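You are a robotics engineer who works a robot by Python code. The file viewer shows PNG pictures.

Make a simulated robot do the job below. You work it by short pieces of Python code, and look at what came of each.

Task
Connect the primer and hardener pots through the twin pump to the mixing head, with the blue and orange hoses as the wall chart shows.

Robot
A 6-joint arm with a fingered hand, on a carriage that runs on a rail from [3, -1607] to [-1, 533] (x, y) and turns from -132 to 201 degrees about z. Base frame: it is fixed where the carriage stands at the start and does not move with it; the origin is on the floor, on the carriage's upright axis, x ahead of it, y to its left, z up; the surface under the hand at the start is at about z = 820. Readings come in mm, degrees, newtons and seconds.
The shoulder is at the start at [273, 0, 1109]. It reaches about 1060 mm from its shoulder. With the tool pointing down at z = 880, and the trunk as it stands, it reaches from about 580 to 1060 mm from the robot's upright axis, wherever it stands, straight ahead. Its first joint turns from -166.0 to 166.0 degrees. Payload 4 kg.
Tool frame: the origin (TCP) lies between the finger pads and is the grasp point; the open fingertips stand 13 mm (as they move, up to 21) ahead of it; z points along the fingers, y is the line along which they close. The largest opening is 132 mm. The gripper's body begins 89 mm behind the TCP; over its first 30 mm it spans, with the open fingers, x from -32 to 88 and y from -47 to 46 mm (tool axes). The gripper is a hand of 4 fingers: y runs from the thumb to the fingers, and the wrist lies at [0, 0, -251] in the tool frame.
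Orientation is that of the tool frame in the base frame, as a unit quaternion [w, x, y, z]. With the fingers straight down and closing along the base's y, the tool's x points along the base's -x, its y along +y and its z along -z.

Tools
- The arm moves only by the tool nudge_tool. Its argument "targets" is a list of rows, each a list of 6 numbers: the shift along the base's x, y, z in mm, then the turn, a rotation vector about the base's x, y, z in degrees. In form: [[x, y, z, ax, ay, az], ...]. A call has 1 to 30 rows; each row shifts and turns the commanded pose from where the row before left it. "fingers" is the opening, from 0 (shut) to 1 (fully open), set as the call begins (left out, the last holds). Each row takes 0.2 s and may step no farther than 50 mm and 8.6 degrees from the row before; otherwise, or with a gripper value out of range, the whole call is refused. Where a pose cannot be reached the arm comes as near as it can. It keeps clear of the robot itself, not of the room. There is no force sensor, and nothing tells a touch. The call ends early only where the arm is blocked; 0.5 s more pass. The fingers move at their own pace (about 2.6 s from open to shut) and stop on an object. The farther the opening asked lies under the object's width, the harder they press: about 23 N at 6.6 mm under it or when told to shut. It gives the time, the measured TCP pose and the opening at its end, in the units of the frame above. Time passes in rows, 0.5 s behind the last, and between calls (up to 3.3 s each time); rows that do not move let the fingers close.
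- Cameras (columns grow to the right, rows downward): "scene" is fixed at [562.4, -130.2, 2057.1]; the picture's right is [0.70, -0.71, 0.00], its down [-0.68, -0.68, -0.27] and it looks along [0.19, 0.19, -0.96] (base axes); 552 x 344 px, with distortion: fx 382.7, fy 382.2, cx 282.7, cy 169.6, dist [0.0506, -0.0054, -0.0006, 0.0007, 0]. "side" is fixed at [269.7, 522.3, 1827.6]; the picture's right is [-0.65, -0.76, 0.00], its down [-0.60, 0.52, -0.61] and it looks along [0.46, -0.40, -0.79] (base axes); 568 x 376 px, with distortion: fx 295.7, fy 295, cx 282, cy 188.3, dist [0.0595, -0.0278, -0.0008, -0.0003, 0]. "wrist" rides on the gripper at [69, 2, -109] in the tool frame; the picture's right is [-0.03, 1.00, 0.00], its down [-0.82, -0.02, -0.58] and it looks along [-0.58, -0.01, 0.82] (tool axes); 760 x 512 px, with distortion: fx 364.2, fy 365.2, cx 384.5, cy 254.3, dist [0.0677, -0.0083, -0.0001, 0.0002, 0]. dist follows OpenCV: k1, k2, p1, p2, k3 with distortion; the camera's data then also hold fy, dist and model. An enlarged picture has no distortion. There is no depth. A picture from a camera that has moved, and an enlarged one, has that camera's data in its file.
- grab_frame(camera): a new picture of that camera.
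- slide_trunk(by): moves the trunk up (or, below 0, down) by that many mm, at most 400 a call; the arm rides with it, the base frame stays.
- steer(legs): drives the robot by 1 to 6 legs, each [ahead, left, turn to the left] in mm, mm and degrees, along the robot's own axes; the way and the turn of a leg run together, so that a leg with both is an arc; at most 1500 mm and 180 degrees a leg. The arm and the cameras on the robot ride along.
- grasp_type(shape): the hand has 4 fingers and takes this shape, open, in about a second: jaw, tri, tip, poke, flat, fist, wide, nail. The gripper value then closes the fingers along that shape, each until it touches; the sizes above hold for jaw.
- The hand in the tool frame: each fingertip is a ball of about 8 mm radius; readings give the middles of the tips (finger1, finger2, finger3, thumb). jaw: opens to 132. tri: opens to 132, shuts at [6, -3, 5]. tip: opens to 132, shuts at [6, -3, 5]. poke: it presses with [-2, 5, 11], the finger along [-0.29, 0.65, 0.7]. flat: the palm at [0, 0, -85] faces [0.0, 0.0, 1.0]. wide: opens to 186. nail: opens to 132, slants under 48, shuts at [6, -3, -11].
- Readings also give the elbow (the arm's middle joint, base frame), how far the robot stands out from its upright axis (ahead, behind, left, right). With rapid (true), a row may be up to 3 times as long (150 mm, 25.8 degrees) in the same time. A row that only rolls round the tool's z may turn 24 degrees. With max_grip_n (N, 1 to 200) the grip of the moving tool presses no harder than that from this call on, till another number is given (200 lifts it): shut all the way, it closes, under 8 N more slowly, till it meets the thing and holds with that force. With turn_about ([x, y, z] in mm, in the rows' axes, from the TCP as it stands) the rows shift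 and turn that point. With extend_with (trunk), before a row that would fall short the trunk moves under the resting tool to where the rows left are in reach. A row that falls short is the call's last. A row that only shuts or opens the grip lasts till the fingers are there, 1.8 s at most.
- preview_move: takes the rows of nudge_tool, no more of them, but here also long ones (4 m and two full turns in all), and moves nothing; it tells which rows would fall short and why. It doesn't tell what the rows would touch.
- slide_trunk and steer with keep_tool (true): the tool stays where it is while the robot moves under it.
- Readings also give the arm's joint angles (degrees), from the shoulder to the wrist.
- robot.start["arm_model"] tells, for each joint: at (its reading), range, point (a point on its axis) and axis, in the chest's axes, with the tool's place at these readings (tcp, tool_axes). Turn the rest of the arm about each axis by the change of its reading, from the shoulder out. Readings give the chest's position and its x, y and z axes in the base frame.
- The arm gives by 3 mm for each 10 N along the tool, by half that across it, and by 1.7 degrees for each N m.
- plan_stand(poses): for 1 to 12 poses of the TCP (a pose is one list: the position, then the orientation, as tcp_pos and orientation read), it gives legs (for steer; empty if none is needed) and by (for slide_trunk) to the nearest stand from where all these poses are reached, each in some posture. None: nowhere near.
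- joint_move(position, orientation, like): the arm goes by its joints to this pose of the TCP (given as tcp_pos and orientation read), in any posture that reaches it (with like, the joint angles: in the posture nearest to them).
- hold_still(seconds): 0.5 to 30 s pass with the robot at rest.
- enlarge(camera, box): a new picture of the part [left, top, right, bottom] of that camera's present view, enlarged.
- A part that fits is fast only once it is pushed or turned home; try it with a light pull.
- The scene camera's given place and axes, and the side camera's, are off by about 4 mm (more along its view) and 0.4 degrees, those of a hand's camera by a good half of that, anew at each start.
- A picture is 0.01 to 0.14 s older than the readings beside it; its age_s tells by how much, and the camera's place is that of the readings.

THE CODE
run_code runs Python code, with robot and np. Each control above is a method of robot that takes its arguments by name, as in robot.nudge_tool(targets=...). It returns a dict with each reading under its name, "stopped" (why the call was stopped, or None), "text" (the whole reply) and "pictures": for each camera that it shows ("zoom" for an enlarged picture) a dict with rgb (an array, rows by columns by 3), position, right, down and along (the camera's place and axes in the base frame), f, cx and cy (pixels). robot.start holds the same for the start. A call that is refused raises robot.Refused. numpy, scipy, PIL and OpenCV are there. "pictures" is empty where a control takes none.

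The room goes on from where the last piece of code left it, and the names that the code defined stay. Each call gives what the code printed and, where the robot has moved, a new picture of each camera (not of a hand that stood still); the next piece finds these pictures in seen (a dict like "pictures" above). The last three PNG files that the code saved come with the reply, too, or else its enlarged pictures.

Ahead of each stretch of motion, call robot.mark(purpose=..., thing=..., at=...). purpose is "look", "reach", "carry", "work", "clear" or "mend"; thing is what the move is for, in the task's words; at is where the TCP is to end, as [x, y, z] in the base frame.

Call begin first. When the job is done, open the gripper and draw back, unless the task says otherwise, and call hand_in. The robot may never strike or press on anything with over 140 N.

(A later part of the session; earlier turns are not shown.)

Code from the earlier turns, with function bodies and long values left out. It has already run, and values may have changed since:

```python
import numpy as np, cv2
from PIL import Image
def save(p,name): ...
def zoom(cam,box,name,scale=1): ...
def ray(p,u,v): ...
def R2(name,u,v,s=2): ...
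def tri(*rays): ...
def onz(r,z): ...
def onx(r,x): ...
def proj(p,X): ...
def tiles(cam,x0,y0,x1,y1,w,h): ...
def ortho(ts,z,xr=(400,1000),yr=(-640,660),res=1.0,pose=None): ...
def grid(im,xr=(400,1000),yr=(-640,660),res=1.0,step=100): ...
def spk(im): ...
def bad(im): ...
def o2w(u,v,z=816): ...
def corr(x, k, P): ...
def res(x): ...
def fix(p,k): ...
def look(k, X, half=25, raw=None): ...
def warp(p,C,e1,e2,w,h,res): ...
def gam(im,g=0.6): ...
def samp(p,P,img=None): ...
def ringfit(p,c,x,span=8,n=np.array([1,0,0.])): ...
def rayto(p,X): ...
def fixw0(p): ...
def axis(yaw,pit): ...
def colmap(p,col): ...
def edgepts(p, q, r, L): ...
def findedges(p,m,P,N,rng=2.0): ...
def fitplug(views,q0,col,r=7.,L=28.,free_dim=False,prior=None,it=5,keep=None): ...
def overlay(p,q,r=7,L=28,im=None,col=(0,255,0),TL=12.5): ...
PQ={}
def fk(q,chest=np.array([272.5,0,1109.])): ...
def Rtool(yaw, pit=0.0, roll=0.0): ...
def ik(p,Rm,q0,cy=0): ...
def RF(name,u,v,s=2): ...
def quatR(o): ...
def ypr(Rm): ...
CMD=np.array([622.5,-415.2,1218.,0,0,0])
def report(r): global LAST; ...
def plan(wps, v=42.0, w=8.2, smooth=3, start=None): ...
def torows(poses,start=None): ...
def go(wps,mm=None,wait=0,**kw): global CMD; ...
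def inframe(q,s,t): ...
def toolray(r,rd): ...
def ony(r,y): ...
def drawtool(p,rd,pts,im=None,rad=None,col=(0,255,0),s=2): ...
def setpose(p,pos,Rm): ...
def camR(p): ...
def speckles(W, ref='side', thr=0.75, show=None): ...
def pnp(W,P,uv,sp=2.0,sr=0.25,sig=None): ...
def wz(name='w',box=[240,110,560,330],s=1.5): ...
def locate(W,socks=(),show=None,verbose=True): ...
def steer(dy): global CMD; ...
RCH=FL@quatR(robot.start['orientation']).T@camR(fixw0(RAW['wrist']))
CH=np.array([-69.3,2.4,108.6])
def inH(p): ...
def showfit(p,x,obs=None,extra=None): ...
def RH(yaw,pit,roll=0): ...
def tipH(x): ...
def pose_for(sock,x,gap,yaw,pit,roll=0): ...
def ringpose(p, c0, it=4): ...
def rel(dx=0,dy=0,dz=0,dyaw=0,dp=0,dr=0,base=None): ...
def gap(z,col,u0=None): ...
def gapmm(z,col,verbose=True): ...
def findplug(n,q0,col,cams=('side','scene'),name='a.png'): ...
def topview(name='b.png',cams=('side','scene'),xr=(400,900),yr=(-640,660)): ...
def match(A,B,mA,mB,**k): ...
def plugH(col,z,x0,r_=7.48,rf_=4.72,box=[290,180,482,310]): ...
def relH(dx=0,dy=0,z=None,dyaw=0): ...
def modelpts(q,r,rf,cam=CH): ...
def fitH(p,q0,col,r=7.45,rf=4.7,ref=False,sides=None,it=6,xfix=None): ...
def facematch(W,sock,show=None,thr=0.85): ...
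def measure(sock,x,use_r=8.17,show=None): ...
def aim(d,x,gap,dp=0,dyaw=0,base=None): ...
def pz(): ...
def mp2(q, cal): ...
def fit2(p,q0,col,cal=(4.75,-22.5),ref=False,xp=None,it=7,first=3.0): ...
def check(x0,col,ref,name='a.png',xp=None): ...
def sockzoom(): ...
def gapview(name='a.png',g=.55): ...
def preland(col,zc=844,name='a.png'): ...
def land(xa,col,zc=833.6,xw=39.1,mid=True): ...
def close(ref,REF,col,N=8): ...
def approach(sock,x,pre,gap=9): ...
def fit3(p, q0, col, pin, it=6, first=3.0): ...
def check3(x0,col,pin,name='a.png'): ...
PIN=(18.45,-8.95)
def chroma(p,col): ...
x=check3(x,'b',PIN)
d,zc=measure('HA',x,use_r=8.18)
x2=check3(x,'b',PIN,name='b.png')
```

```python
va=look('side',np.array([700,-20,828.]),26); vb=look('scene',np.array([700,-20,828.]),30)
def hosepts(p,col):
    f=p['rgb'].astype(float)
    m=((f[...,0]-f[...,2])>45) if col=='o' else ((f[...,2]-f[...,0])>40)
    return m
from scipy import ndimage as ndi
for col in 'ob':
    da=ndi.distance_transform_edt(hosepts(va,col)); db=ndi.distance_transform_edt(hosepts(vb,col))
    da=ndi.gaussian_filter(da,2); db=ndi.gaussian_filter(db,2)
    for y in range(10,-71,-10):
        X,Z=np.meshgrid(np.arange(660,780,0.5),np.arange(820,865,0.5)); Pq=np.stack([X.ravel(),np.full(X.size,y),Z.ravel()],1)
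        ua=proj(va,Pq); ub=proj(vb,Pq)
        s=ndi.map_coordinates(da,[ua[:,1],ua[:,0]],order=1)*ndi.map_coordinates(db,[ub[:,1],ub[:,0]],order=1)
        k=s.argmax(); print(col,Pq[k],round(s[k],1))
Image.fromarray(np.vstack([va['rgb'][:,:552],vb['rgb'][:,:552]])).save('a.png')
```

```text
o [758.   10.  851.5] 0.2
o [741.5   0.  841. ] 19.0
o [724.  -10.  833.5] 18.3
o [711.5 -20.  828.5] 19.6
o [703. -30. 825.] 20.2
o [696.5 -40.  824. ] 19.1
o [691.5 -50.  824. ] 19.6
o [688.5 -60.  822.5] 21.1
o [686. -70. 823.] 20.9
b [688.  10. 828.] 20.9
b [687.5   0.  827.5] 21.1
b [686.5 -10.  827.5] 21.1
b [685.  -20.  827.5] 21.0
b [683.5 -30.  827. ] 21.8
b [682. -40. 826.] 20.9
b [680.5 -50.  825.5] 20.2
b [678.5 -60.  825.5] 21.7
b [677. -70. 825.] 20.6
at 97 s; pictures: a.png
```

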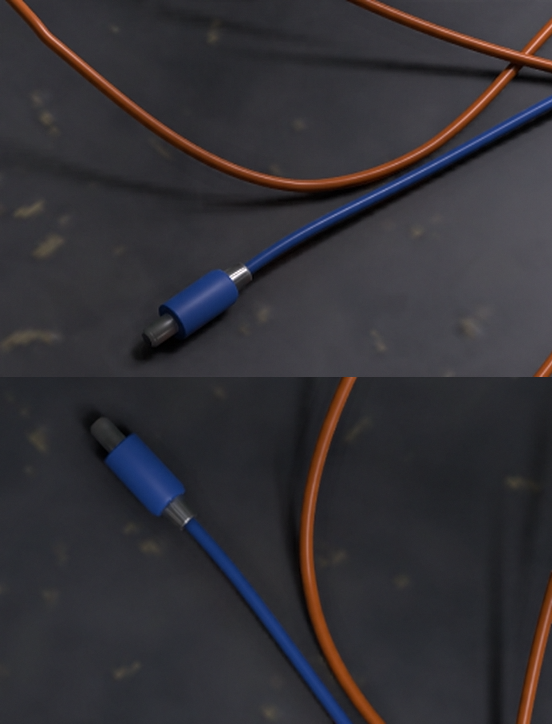

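```python
robot.mark(purpose='clear',thing='blue hose plug in mixing head A',at=[807,-390,909])
r=go([],mm=12,wait=2)
OFF=np.array([-0.3,-1.0,1.3]); q=PQ['B2b'].copy(); yw=q[3]-2
f=inframe(q,-21.1,0); p1=f-18*axis(yw,0)+OFF
wps=[rel(-6,0,32,0,-2)+[18],[p1[0]+8,p1[1]-50,900,yw-10,0,0],[p1[0],p1[1],866,yw,0,0,25],[p1[0],p1[1],843,yw,0,0,14]]
robot.mark(purpose='reach',thing='blue hose plug (for A OUT)',at=[float(p1[0]),float(p1[1]),834])
r=go(wps)
W=robot.grab_frame(camera='wrist')['pictures']['wrist']; Wc=locate(W); o=CMD[:3]-(Wc['position']-camR(Wc)@RCH.T@CH); print(o); OFF[2]=o[2]
xa=preland('b',843)
```

```text
t 98.6 stopped None tcp [813.5, -389.8, 876.7] ypr [-0.13  4.01  0.35] | err [ 0.43  0.83 -0.78  0.3  -0.09  0.35] grip 12.6
  tips [[18.5, 14.5, 4.7], [-17.1, 14.1, 5.9], [-18.1, -13.5, 6.0], [18.7, -13.8, 4.7]] joints [12.2, 38.1, 0.0, 108.3, 2.3, 29.8, -103.9] base [-1.9, -275.4, 0.0]
t 102.7 stopped None tcp [685.6, -2.1, 843.1] ypr [85.54 -0.17  0.32] | err [-1.26  0.5   0.1   0.13 -0.17  0.32] grip 12.1
  tips [[18.5, 14.5, 4.7], [-17.1, 14.1, 5.9], [-18.1, -13.5, 6.0], [18.7, -13.8, 4.7]] joints [-33.7, 39.1, 0.0, 114.8, 0.3, 26.6, -141.9] base [-1.9, -275.4, 0.0]
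n [11, 12, 0] dx [-0.21 -1.75 -1.3   0.06  0.15  0.02] sd [0.43 0.21 0.41 0.09 0.14 0.05] res 0.29 cam [680.89 -71.25 950.3 ] in tool [  69.63   -0.09 -106.99]
[-0.79 -0.34  1.31]
from above [ 39.61   0.67 -15.39   1.93   0.     7.58   4.55 -21.95] [-0.0, 0.0, -0.0, 0.1]
at 103 s; pictures: scene, wrist, side, a.png
```

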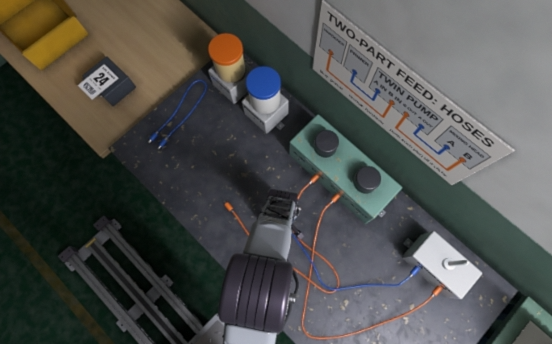

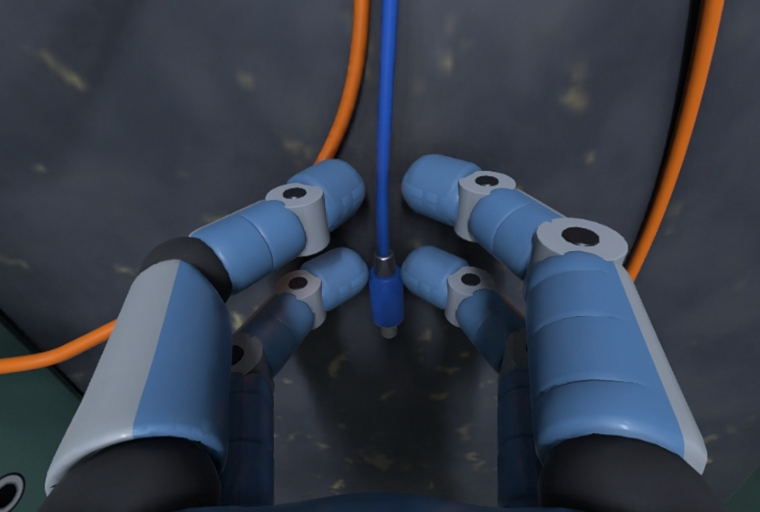

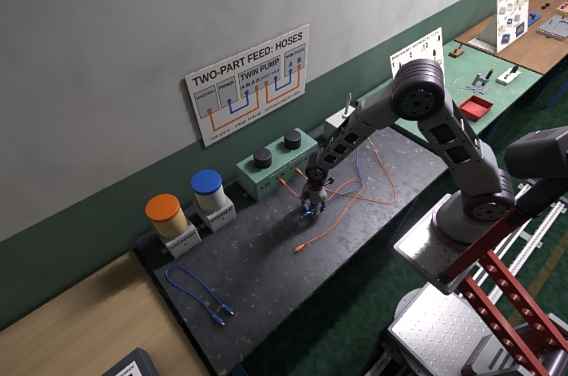

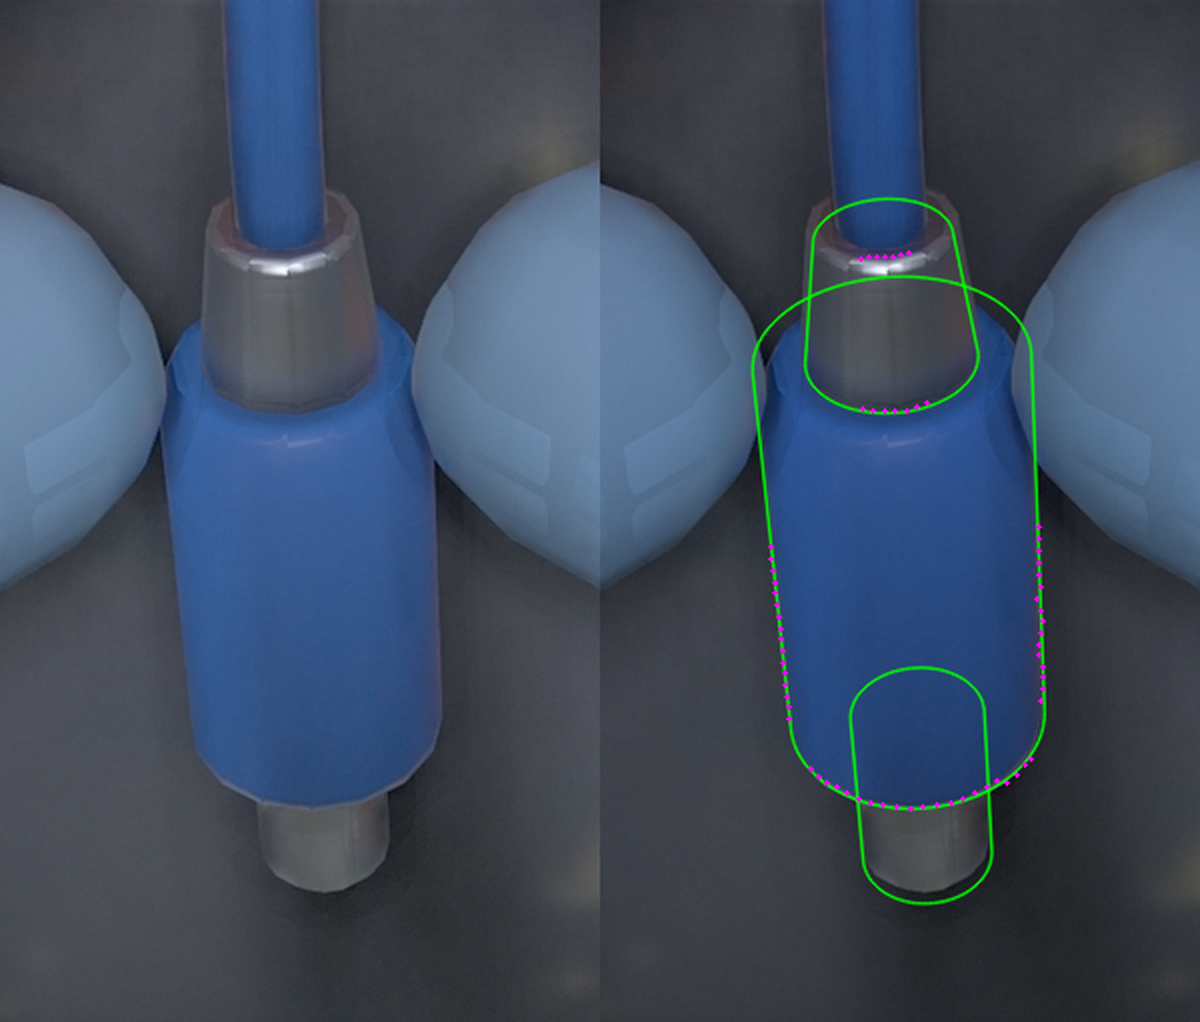

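```python
r=go([relH(0.1,0.4,833.6)+[4]],smooth=2)
REF=pz(); xr,e_,ob_=fit2(REF,[39.3,0.5,-7.8,2,0],'b',ref=True); print(xr,e_)
Image.fromarray(np.hstack([gam(REF['rgb'],.6)[:,230:530],showfit(REF,xr,ob_)])).resize((1200,1022),Image.LANCZOS).save('a.png')
W=robot.grab_frame(camera='wrist')['pictures']['wrist']; Wc=locate(W); print(Wc['position']-camR(Wc)@RCH.T@CH, CMD)
```

```text
t 103.7 stopped None tcp [685.8, -2.6, 833.7] ypr [85.54 -0.1   0.4 ] | err [-0.67 -0.14  0.1   0.13 -0.1   0.4 ] grip 12.2
  tips [[18.5, 14.5, 4.7], [-17.5, 14.7, 5.1], [-18.4, -14.2, 5.2], [18.7, -13.8, 4.7]] joints [-33.6, 39.9, 0.0, 114.9, 0.4, 25.5, -142.1] base [-1.9, -275.4, 0.0]
[ 40.11   0.23  -7.8    1.84  -0.     7.6    4.74 -21.74] [-0.2, -0.1, -0.0, 0.2]
n [1, 1, 0] dx [-0.69 -2.31 -0.5  -0.06  0.03 -0.02] sd [0.94 0.69 1.97 0.26 0.24 0.25] res 0.79 cam [679.31 -72.31 944.1 ] in tool [  70.19    1.83 -110.27]
[686.42  -3.12 835.64] [686.47  -2.46 833.6   85.41   0.     0.  ]
at 104 s; pictures: scene, wrist, side, a.png
```

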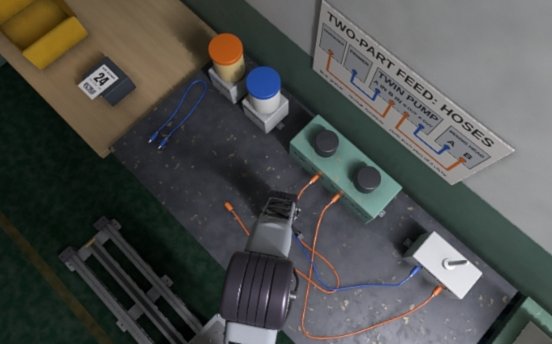

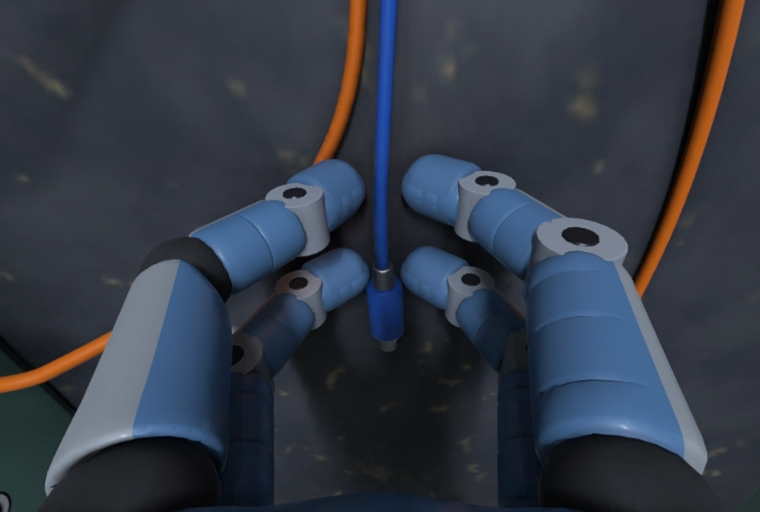

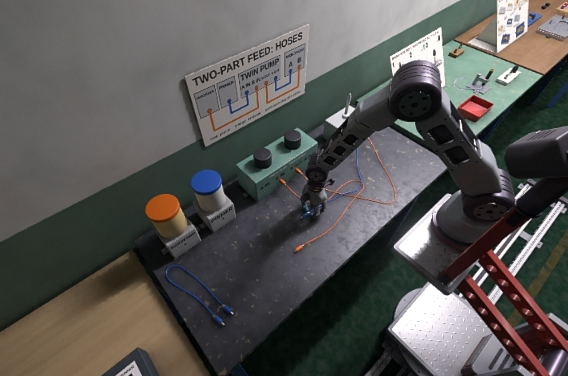

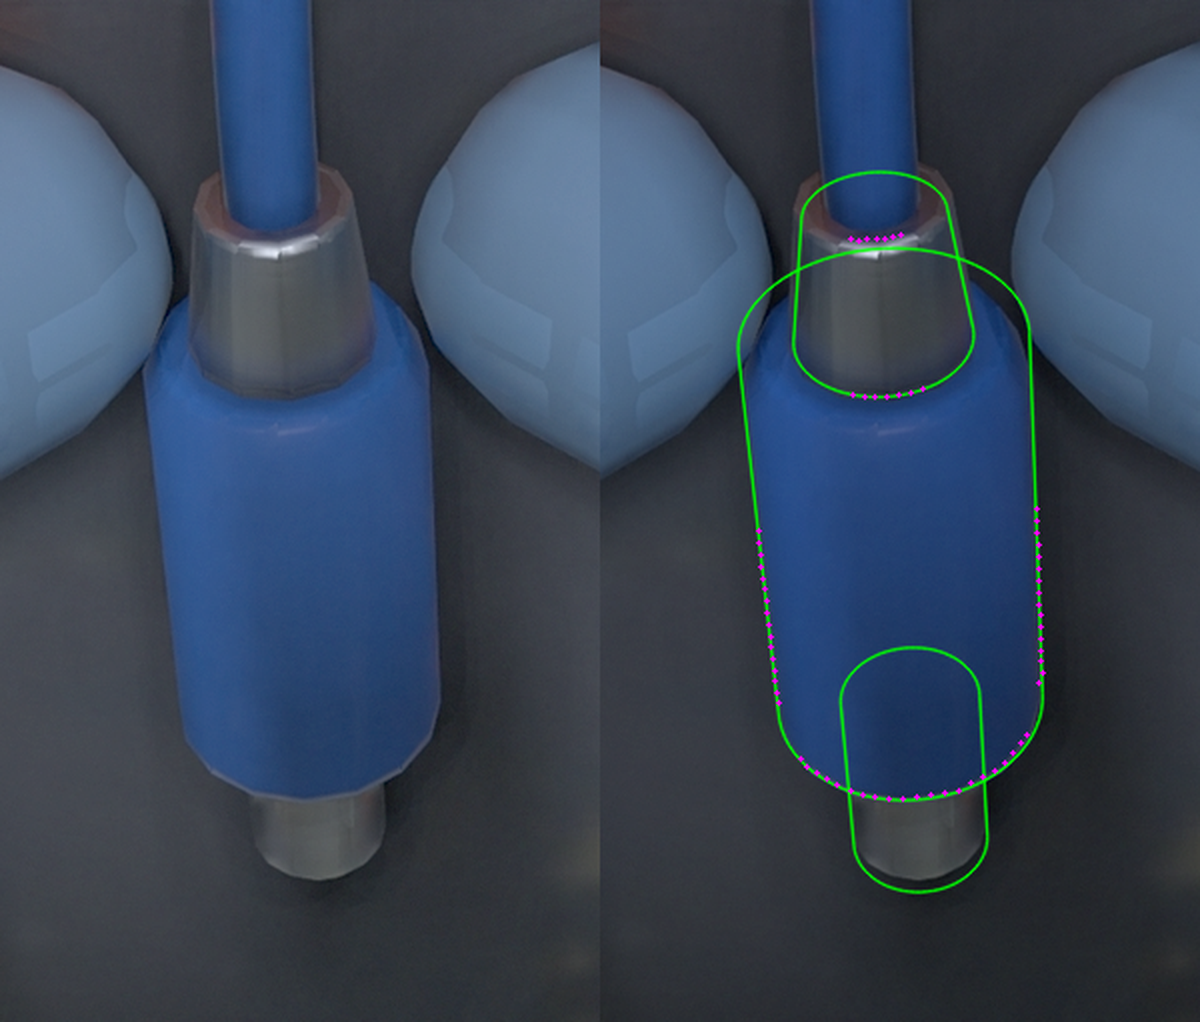

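```python
r=go([relH(0.9,-0.2,833.7)+[2]],smooth=1)
REF=pz(); xr,e_,ob_=fit2(REF,[39.3,0.5,-7.8,2,0],'b',ref=True); print(xr,e_)
if 38.6<xr[0]<40.2: x=close(xr,REF,'b')
```

```text
t 104.4 stopped None tcp [686.1, -1.0, 834.6] ypr [85.54 -0.01  0.32] | err [-0.65  0.58  0.9   0.13 -0.01  0.32] grip 12.2
  tips [[18.5, 14.5, 4.7], [-17.5, 14.7, 5.1], [-18.2, -13.4, 5.3], [18.7, -13.8, 4.7]] joints [-33.6, 40.0, 0.0, 114.7, 0.6, 25.6, -142.2] base [-2.0, -275.4, 0.0]
[ 39.71   0.82  -7.8    1.76  -0.     7.6    4.75 -21.82] [-0.1, -0.0, -0.0, -0.2]
t 105.9 stopped None tcp [687.3, -1.1, 835.0] ypr [85.54 -0.34  0.47] | err [ 0.55  0.48  1.3   0.13 -0.34  0.47] grip 0.3
  tips [[17.9, 9.2, 5.6], [-18.6, 9.5, 4.2], [-17.3, -9.0, 3.9], [17.9, -8.2, 5.7]] joints [-33.8, 40.0, 0.0, 114.6, 0.0, 25.9, -141.6] base [-1.9, -275.4, 0.0]
closed [39.71  0.34 -8.11 -0.06  1.77  7.52] [-0.0, -0.0, 0.3, -0.0]
at 106 s; pictures: scene, wrist, side, a.png
```

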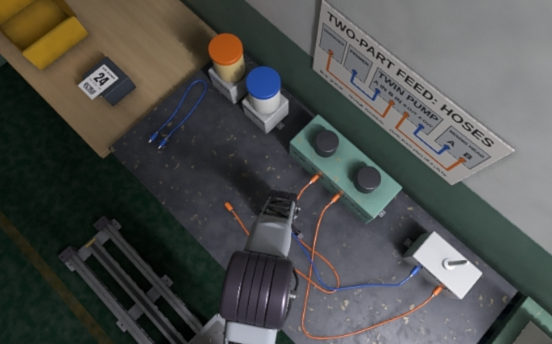

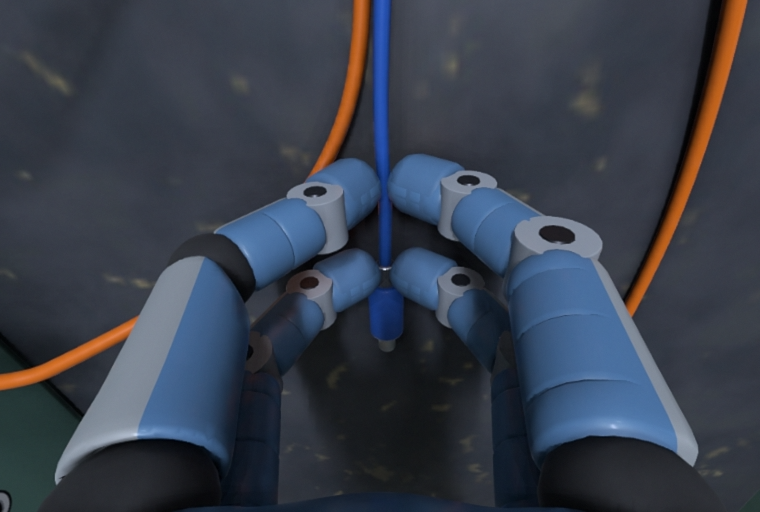

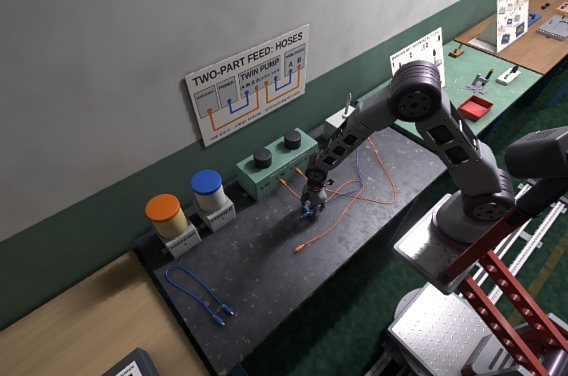

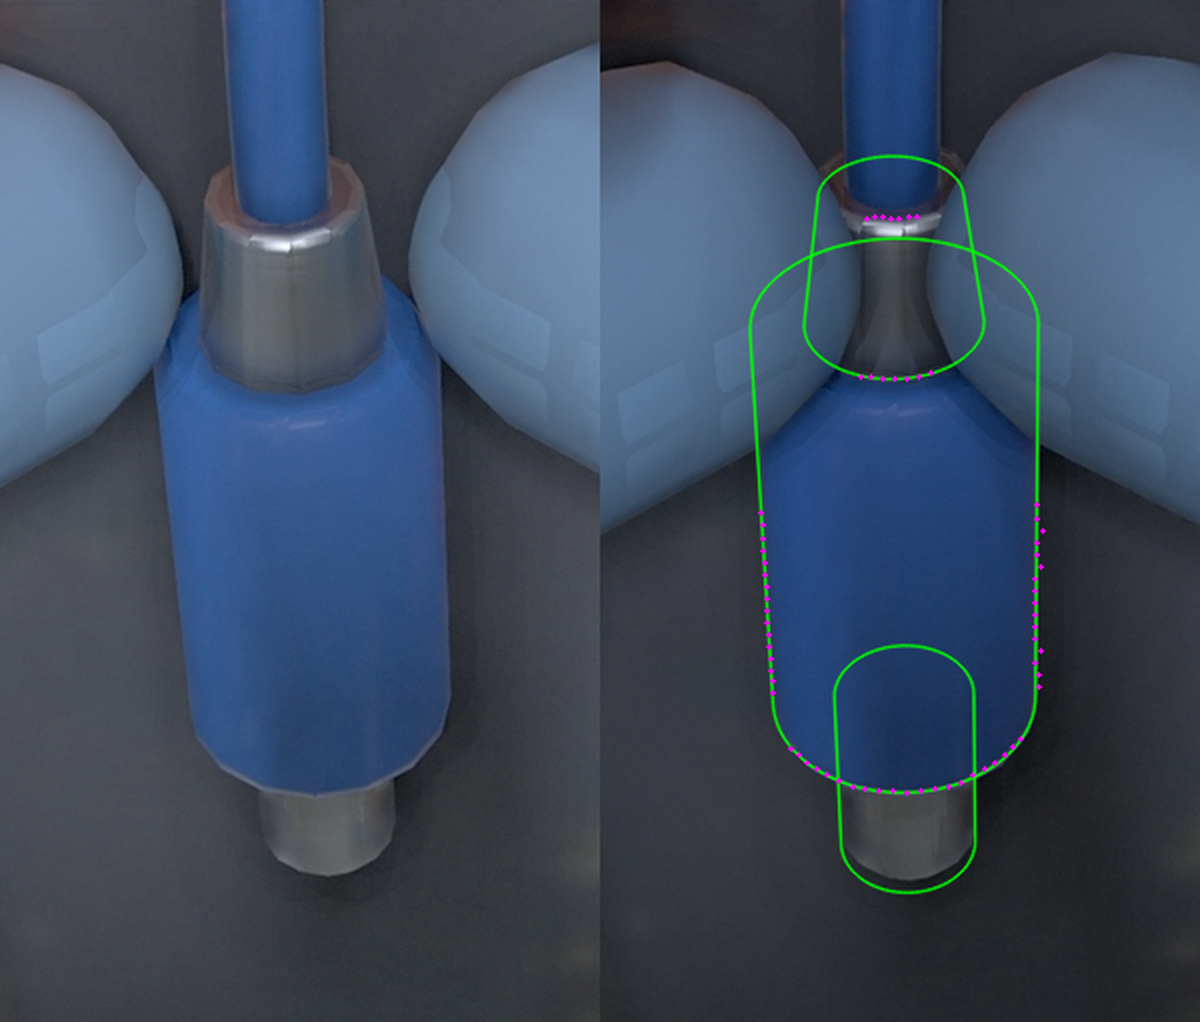

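```python
PIN=(18.9,-8.7)
robot.mark(purpose='carry',thing='blue hose plug to pump A OUT',at=[818,-154,877])
r=go([relH(0,0,846)+[7],[686,-8,890,80,0,0,28],[700,-55,912,58,1,0],[728,-120,908,25,2,0]])
x=check3([39.3,0,-10,0,-2],'b',PIN)
topview()
```

```text
t 108.9 stopped None tcp [726.6, -120.3, 907.5] ypr [25.07  2.05  0.25] | err [-1.4  -0.3  -0.5   0.07  0.05  0.25] grip 0.3
  tips [[17.9, 9.2, 5.6], [-18.0, 9.5, 4.9], [-17.6, -10.2, 4.8], [17.9, -8.2, 5.7]] joints [-19.0, 29.4, 0.0, 119.1, 1.0, 29.6, -96.9] base [-2.0, -275.4, 0.0]
plug in hand [39.29  0.21 -9.25 -0.62 -1.54  7.32] 0.57 tip [64.68 -0.07 -9.93]
at 109 s; pictures: scene, wrist, side, a.png, b.png
```

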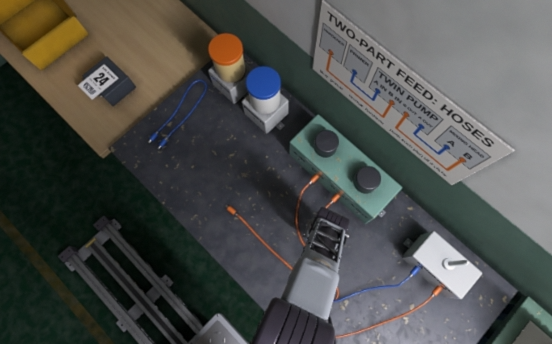

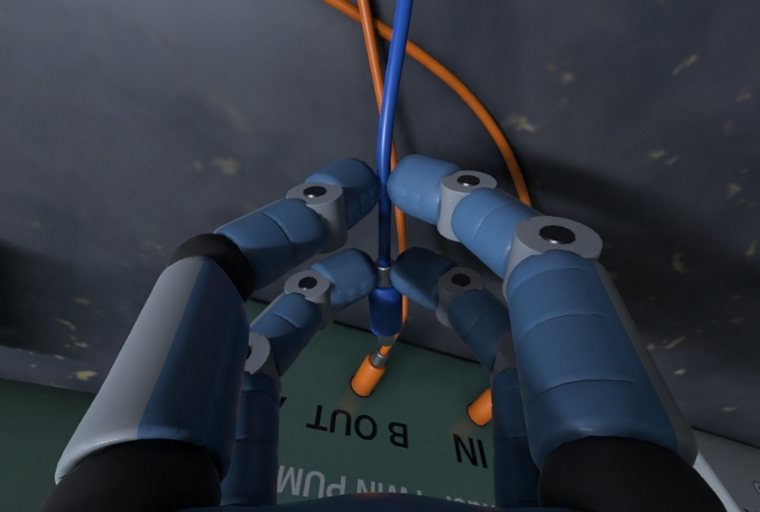

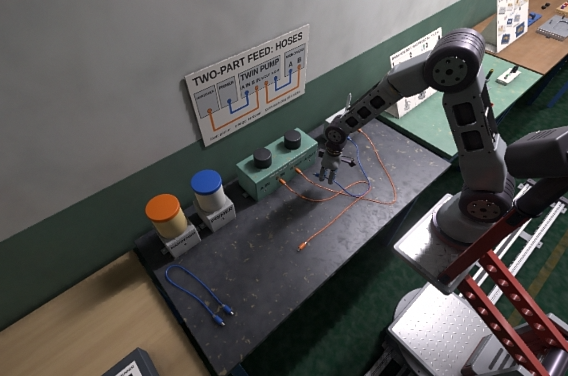

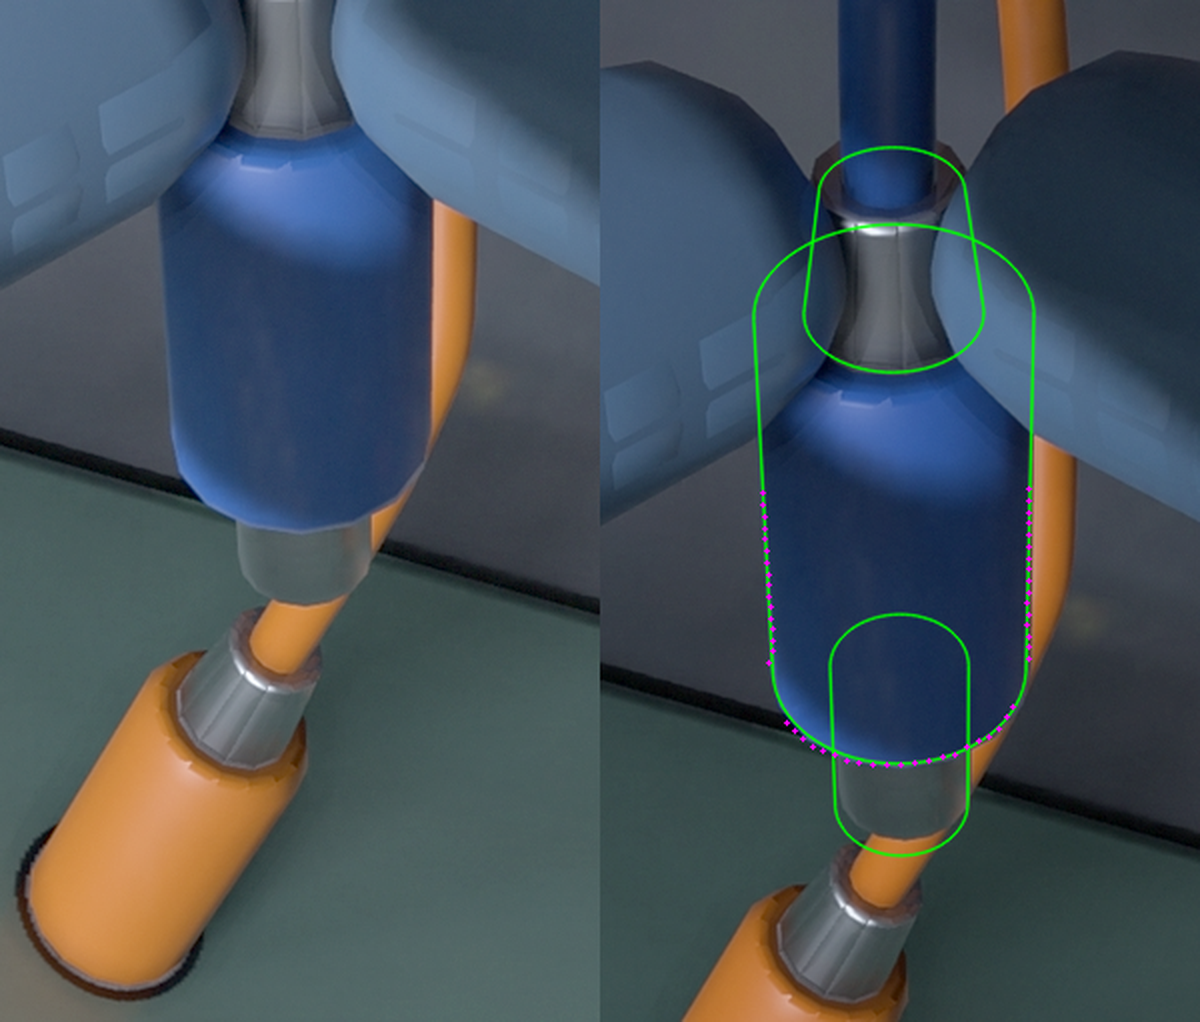

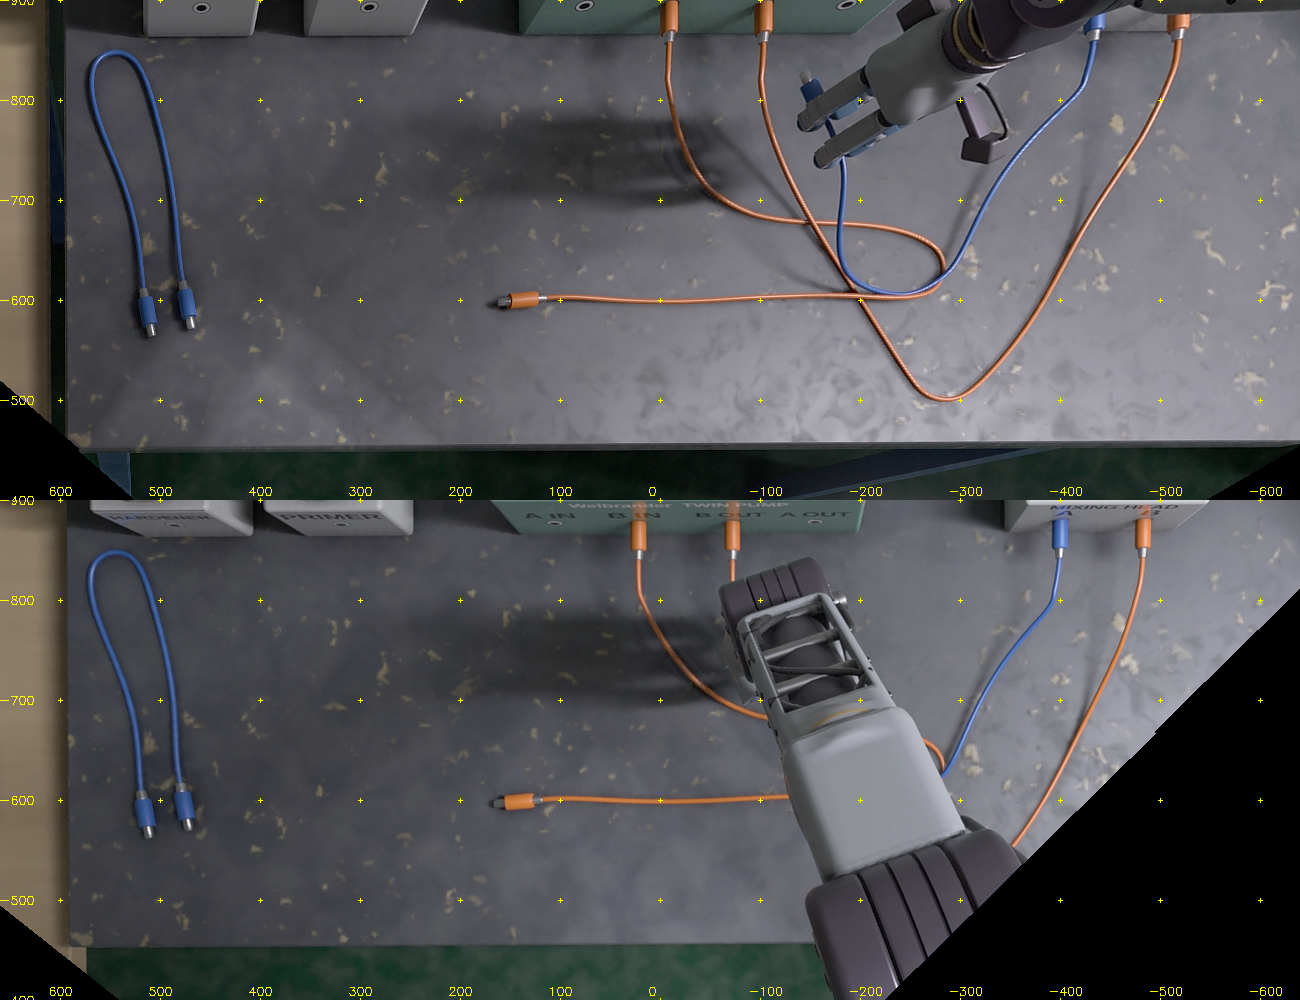

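```python
OFF=np.array([0.8,-2.0,1.3])
r=approach('AOUT',x,[[750,-150,890,8,2,0,30]])
x=check3(x,'b',PIN)
d,zc=measure('AOUT',x,use_r=8.14)
```

```text
[ 793.56 -156.66  877.7     0.92    2.04    0.  ]
t 110.8 stopped None tcp [793.3, -155.9, 877.7] ypr [1.03 2.07 0.33] | err [-0.26  0.76  0.    0.1   0.02  0.33] grip 0.3
  tips [[17.9, 9.2, 5.6], [-18.0, 9.5, 4.9], [-17.6, -10.2, 4.8], [17.9, -8.2, 5.7]] joints [-13.1, 37.1, 0.0, 110.1, 0.0, 30.7, -77.7] base [-1.9, -275.4, 0.0]
plug in hand [39.29  0.05 -9.15 -0.26 -1.26  7.46] 0.17 tip [64.69 -0.06 -9.71]
n [6, 4, 4, 14, 1] dx [-0.87  2.01 -0.56  0.07  0.01  0.23] sd [0.47 0.18 0.35 0.04 0.17 0.05] res 0.18 ring r 8.163 60 [-0.    0.21  0.12]
map  tcp [ 792.44 -155.25  877.28] cmd-tcp [ 1.12 -1.42  0.42] tip-socket [-9.31 -0.57  1.09] plug yaw 0.5 pitch 0.9
ring tcp [ 792.86 -155.24  876.95] cmd-tcp [ 0.69 -1.42  0.75] tip-socket [-8.89 -0.57  0.76] plug yaw 0.5 pitch 0.9
at 111 s; pictures: scene, wrist, side, a.png
```

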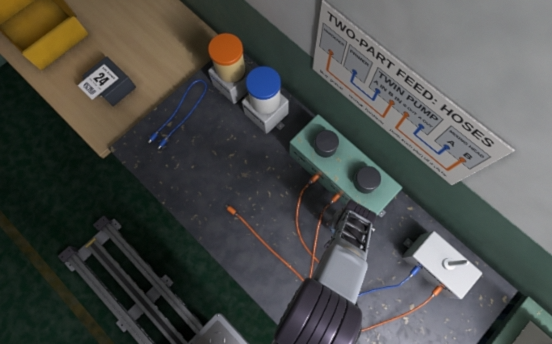

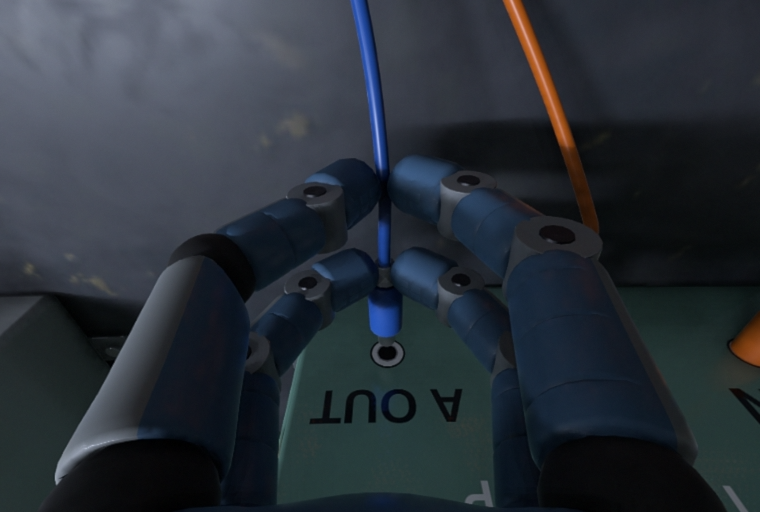

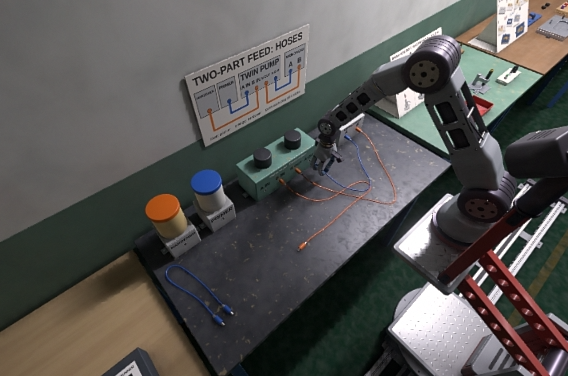

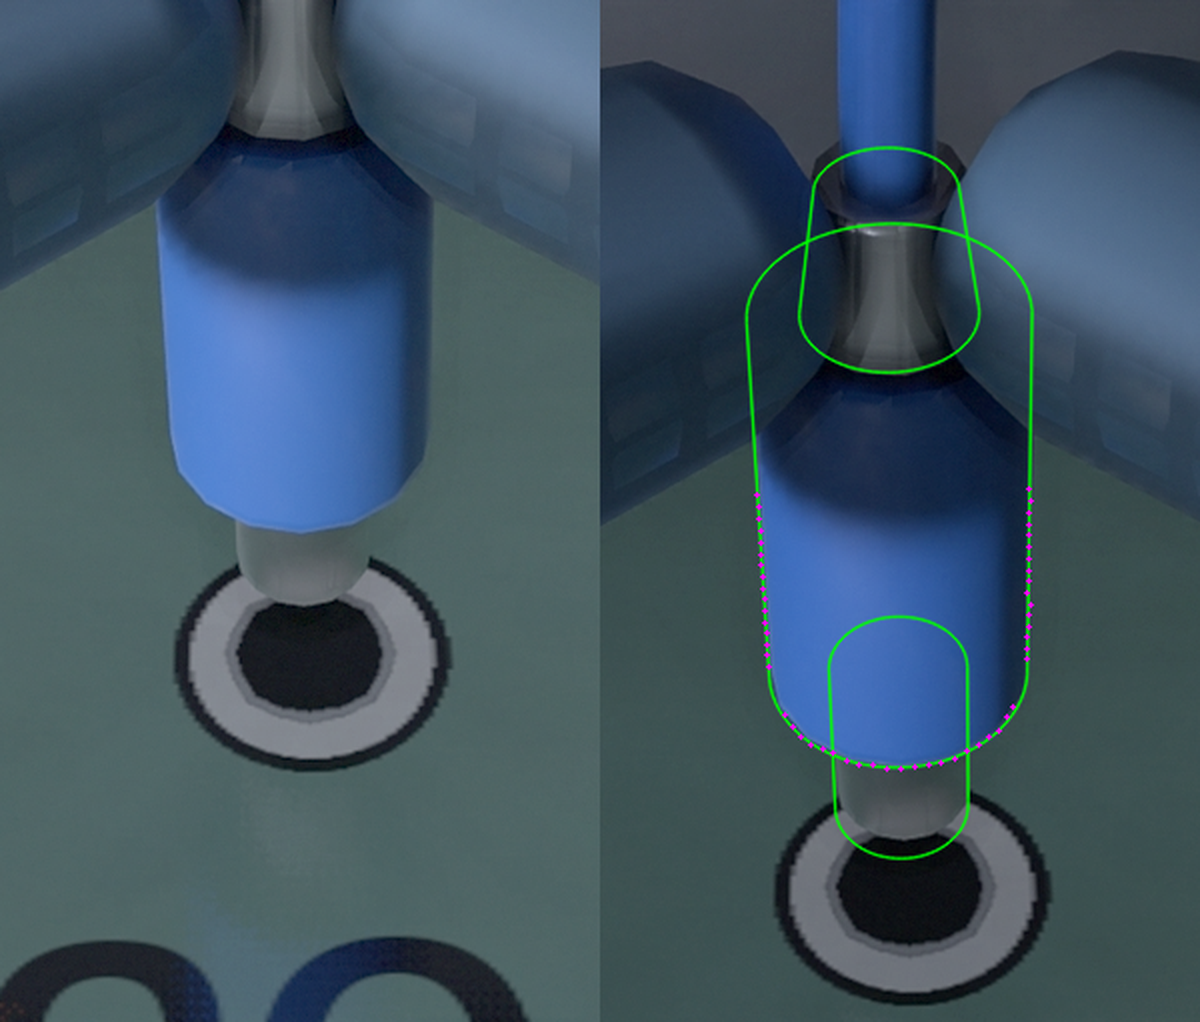

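```python
d=np.array([-9.1,-0.5,0.55])
robot.mark(purpose='work',thing='blue hose plug into pump A OUT',at=[819,-156,877])
r=go([aim(d,x,4)+[5],aim(d,x,-4)+[4]],smooth=2)
x=check3(x,'b',PIN)
d,zc=measure('AOUT',x,use_r=8.15)
```

```text
t 112.3 stopped None tcp [805.4, -155.4, 877.1] ypr [1.03 2.07 0.33] | err [-1.25  0.7  -0.05  0.1   0.02  0.33] grip 0.0
  tips [[17.9, 9.2, 5.6], [-18.0, 9.5, 4.9], [-17.6, -10.2, 4.8], [17.9, -8.2, 5.7]] joints [-12.9, 38.3, 0.0, 107.7, 0.0, 32.0, -78.0] base [-2.0, -275.4, 0.0]
plug in hand [39.29  0.   -9.27 -0.77 -1.61  7.45] 0.26 tip [64.68 -0.34 -9.99]
n [4, 6, 2, 14, 1] dx [-2.88  0.96 -1.31 -0.   -0.    0.02] sd [0.47 0.19 0.31 0.05 0.17 0.06] res 0.19 ring r 8.146 49 [-0.    0.17  0.18]
map  tcp [ 804.89 -154.68  876.51] cmd-tcp [ 1.76 -1.41  0.64] tip-socket [ 3.14 -0.39 -0.05] plug yaw -0.1 pitch 0.5
ring tcp [ 804.83 -154.68  876.56] cmd-tcp [ 1.83 -1.41  0.59] tip-socket [ 3.08 -0.39  0.01] plug yaw -0.1 pitch 0.5
at 112 s; pictures: scene, wrist, side, a.png
```

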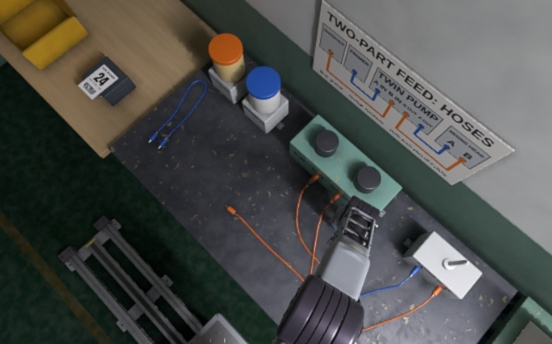

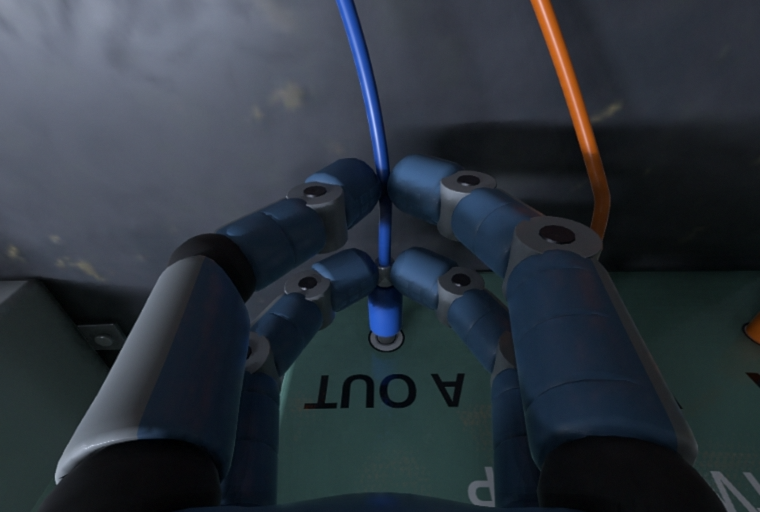

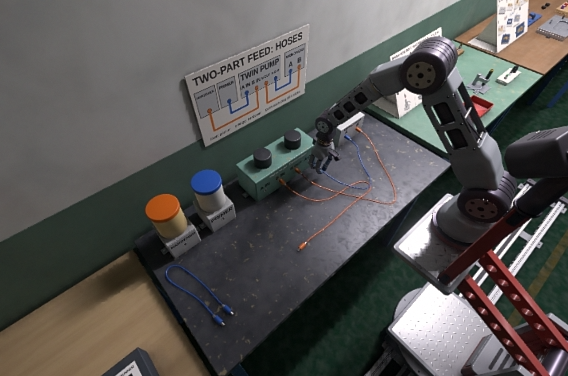

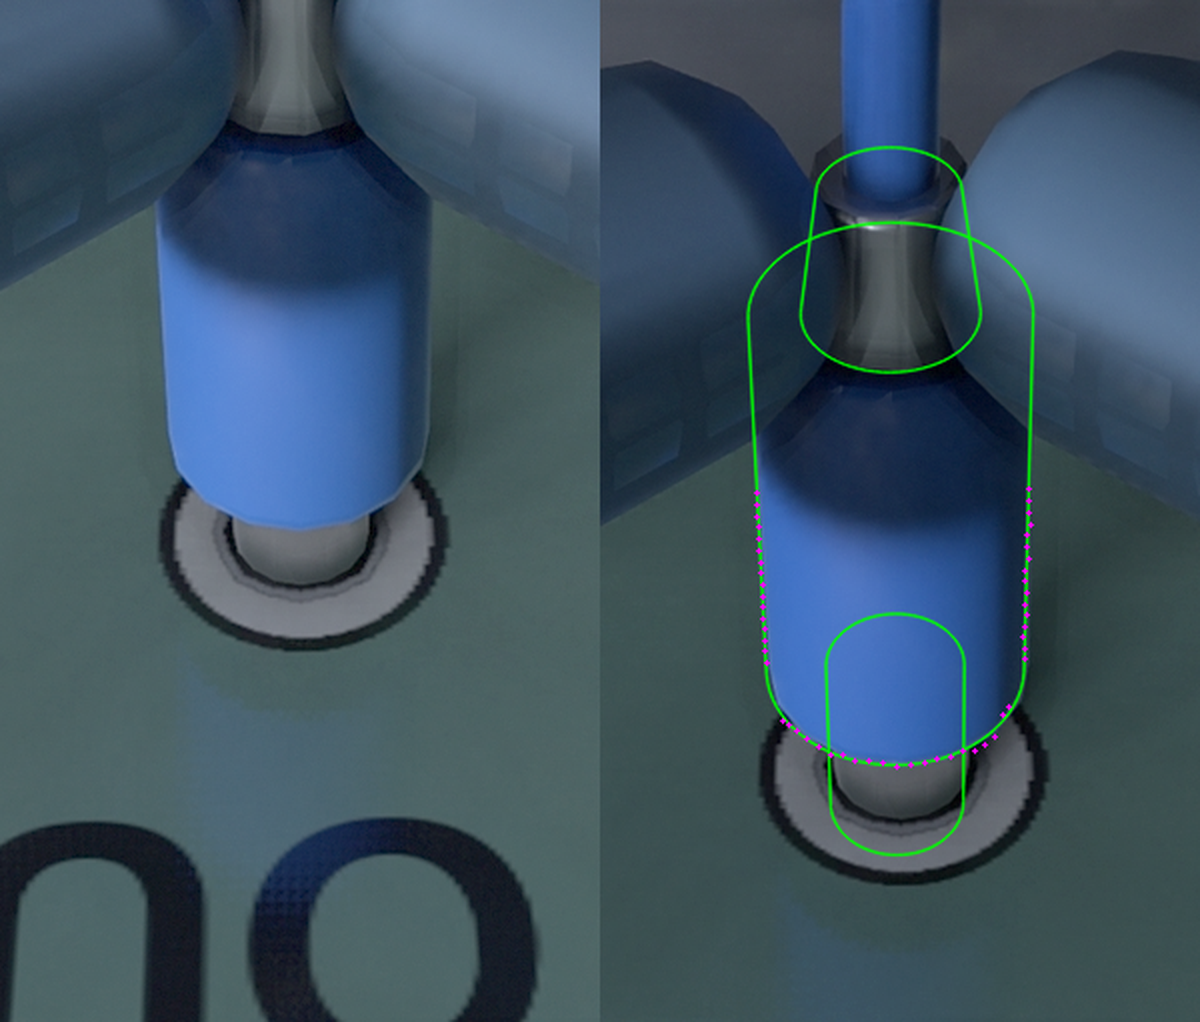

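```python
r=go([rel(3,0.1,0.2)+[3],rel(13,0.2,0.4)+[4]],smooth=2)
z=gapview()
d2,zc=measure('AOUT',x,use_r=0)
```

```text
t 113.6 stopped None tcp [815.3, -157.7, 877.4] ypr [0.91 1.49 0.45] | err [-4.35 -1.87 -0.15 -0.01 -0.55  0.45] grip 0.0
  tips [[17.9, 9.2, 5.6], [-17.9, 9.9, 3.6], [-18.3, -8.4, 4.1], [17.9, -8.2, 5.7]] joints [-12.6, 39.3, 0.0, 105.6, 0.1, 33.5, -78.3] base [-2.0, -275.4, 0.0]
n [3, 4, 2, 14, 1] dx [-0.96  2.33 -1.4  -0.02  0.01  0.12] sd [0.47 0.27 0.28 0.07 0.18 0.08] res 0.18 ring r 8.138 39 [0.   0.16 0.17]
map  tcp [ 814.54 -155.06  876.11] cmd-tcp [ 5.12 -0.77  1.43] tip-socket [12.74 -0.78 -0.79] plug yaw -0.1 pitch 0.2
at 114 s; pictures: scene, wrist, side, a.png
```

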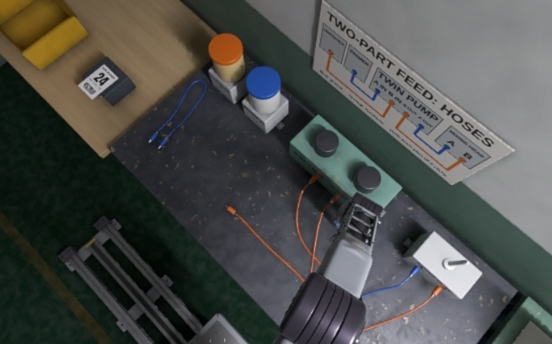

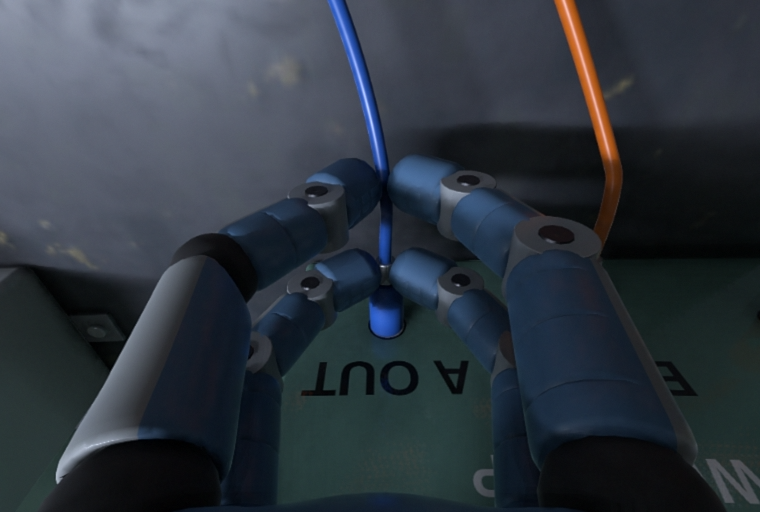

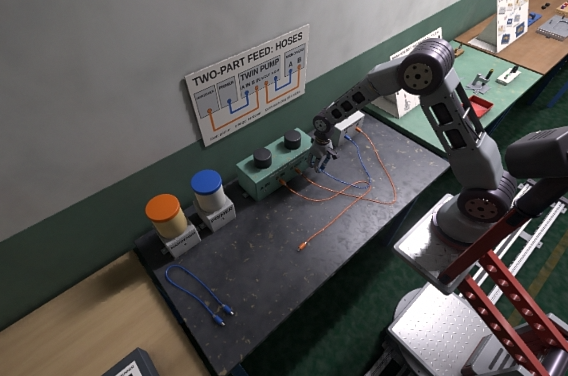

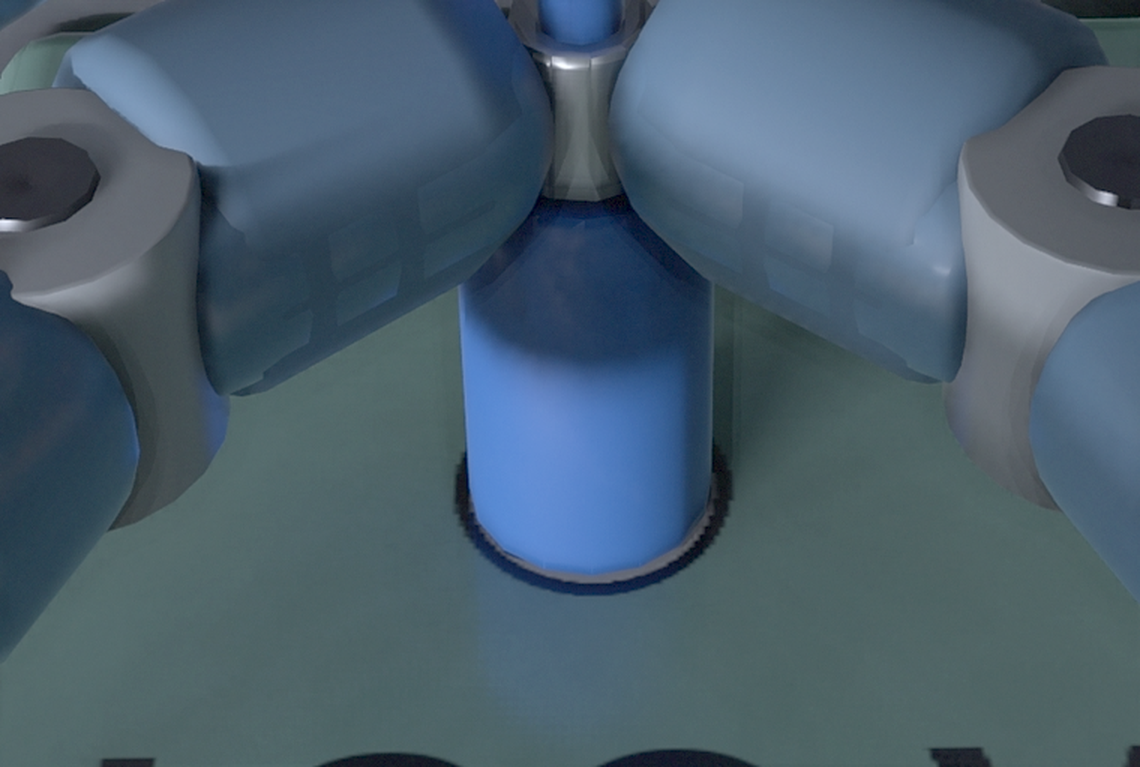

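```python
r=go([rel(-6.3,0,-0.4)+[3.5]],smooth=1)
z=gapview()
d2,zc=measure('AOUT',x,use_r=0)
q=findplug('P1b',[600,140,825.5,95,0],'o',name='c.png')
topview()
```

```text
t 114.5 stopped None tcp [814.6, -154.9, 877.5] ypr [1.02 2.18 0.44] | err [1.25 0.96 0.35 0.1  0.14 0.44] grip 0.0
  tips [[17.9, 9.2, 5.6], [-17.9, 8.8, 3.8], [-18.4, -10.1, 5.2], [17.9, -8.2, 5.7]] joints [-12.7, 38.9, 0.0, 106.3, 0.0, 32.6, -78.1] base [-1.9, -275.4, 0.0]
n [5, 5, 2, 14, 1] dx [-2.35  2.22 -1.    0.02 -0.   -0.06] sd [0.49 0.31 0.3  0.09 0.18 0.09] res 0.34 ring r 8.149 40 [0.   0.15 0.17]
map  tcp [ 813.39 -154.38  876.44] cmd-tcp [-0.04 -1.48  0.71] tip-socket [11.68 -0.29  0.19] plug yaw -0.2 pitch 0.7
P1b [598.88 139.56 825.41  95.88   2.42] 0.08
at 114 s; pictures: scene, wrist, side, a.png, c.png, b.png
```

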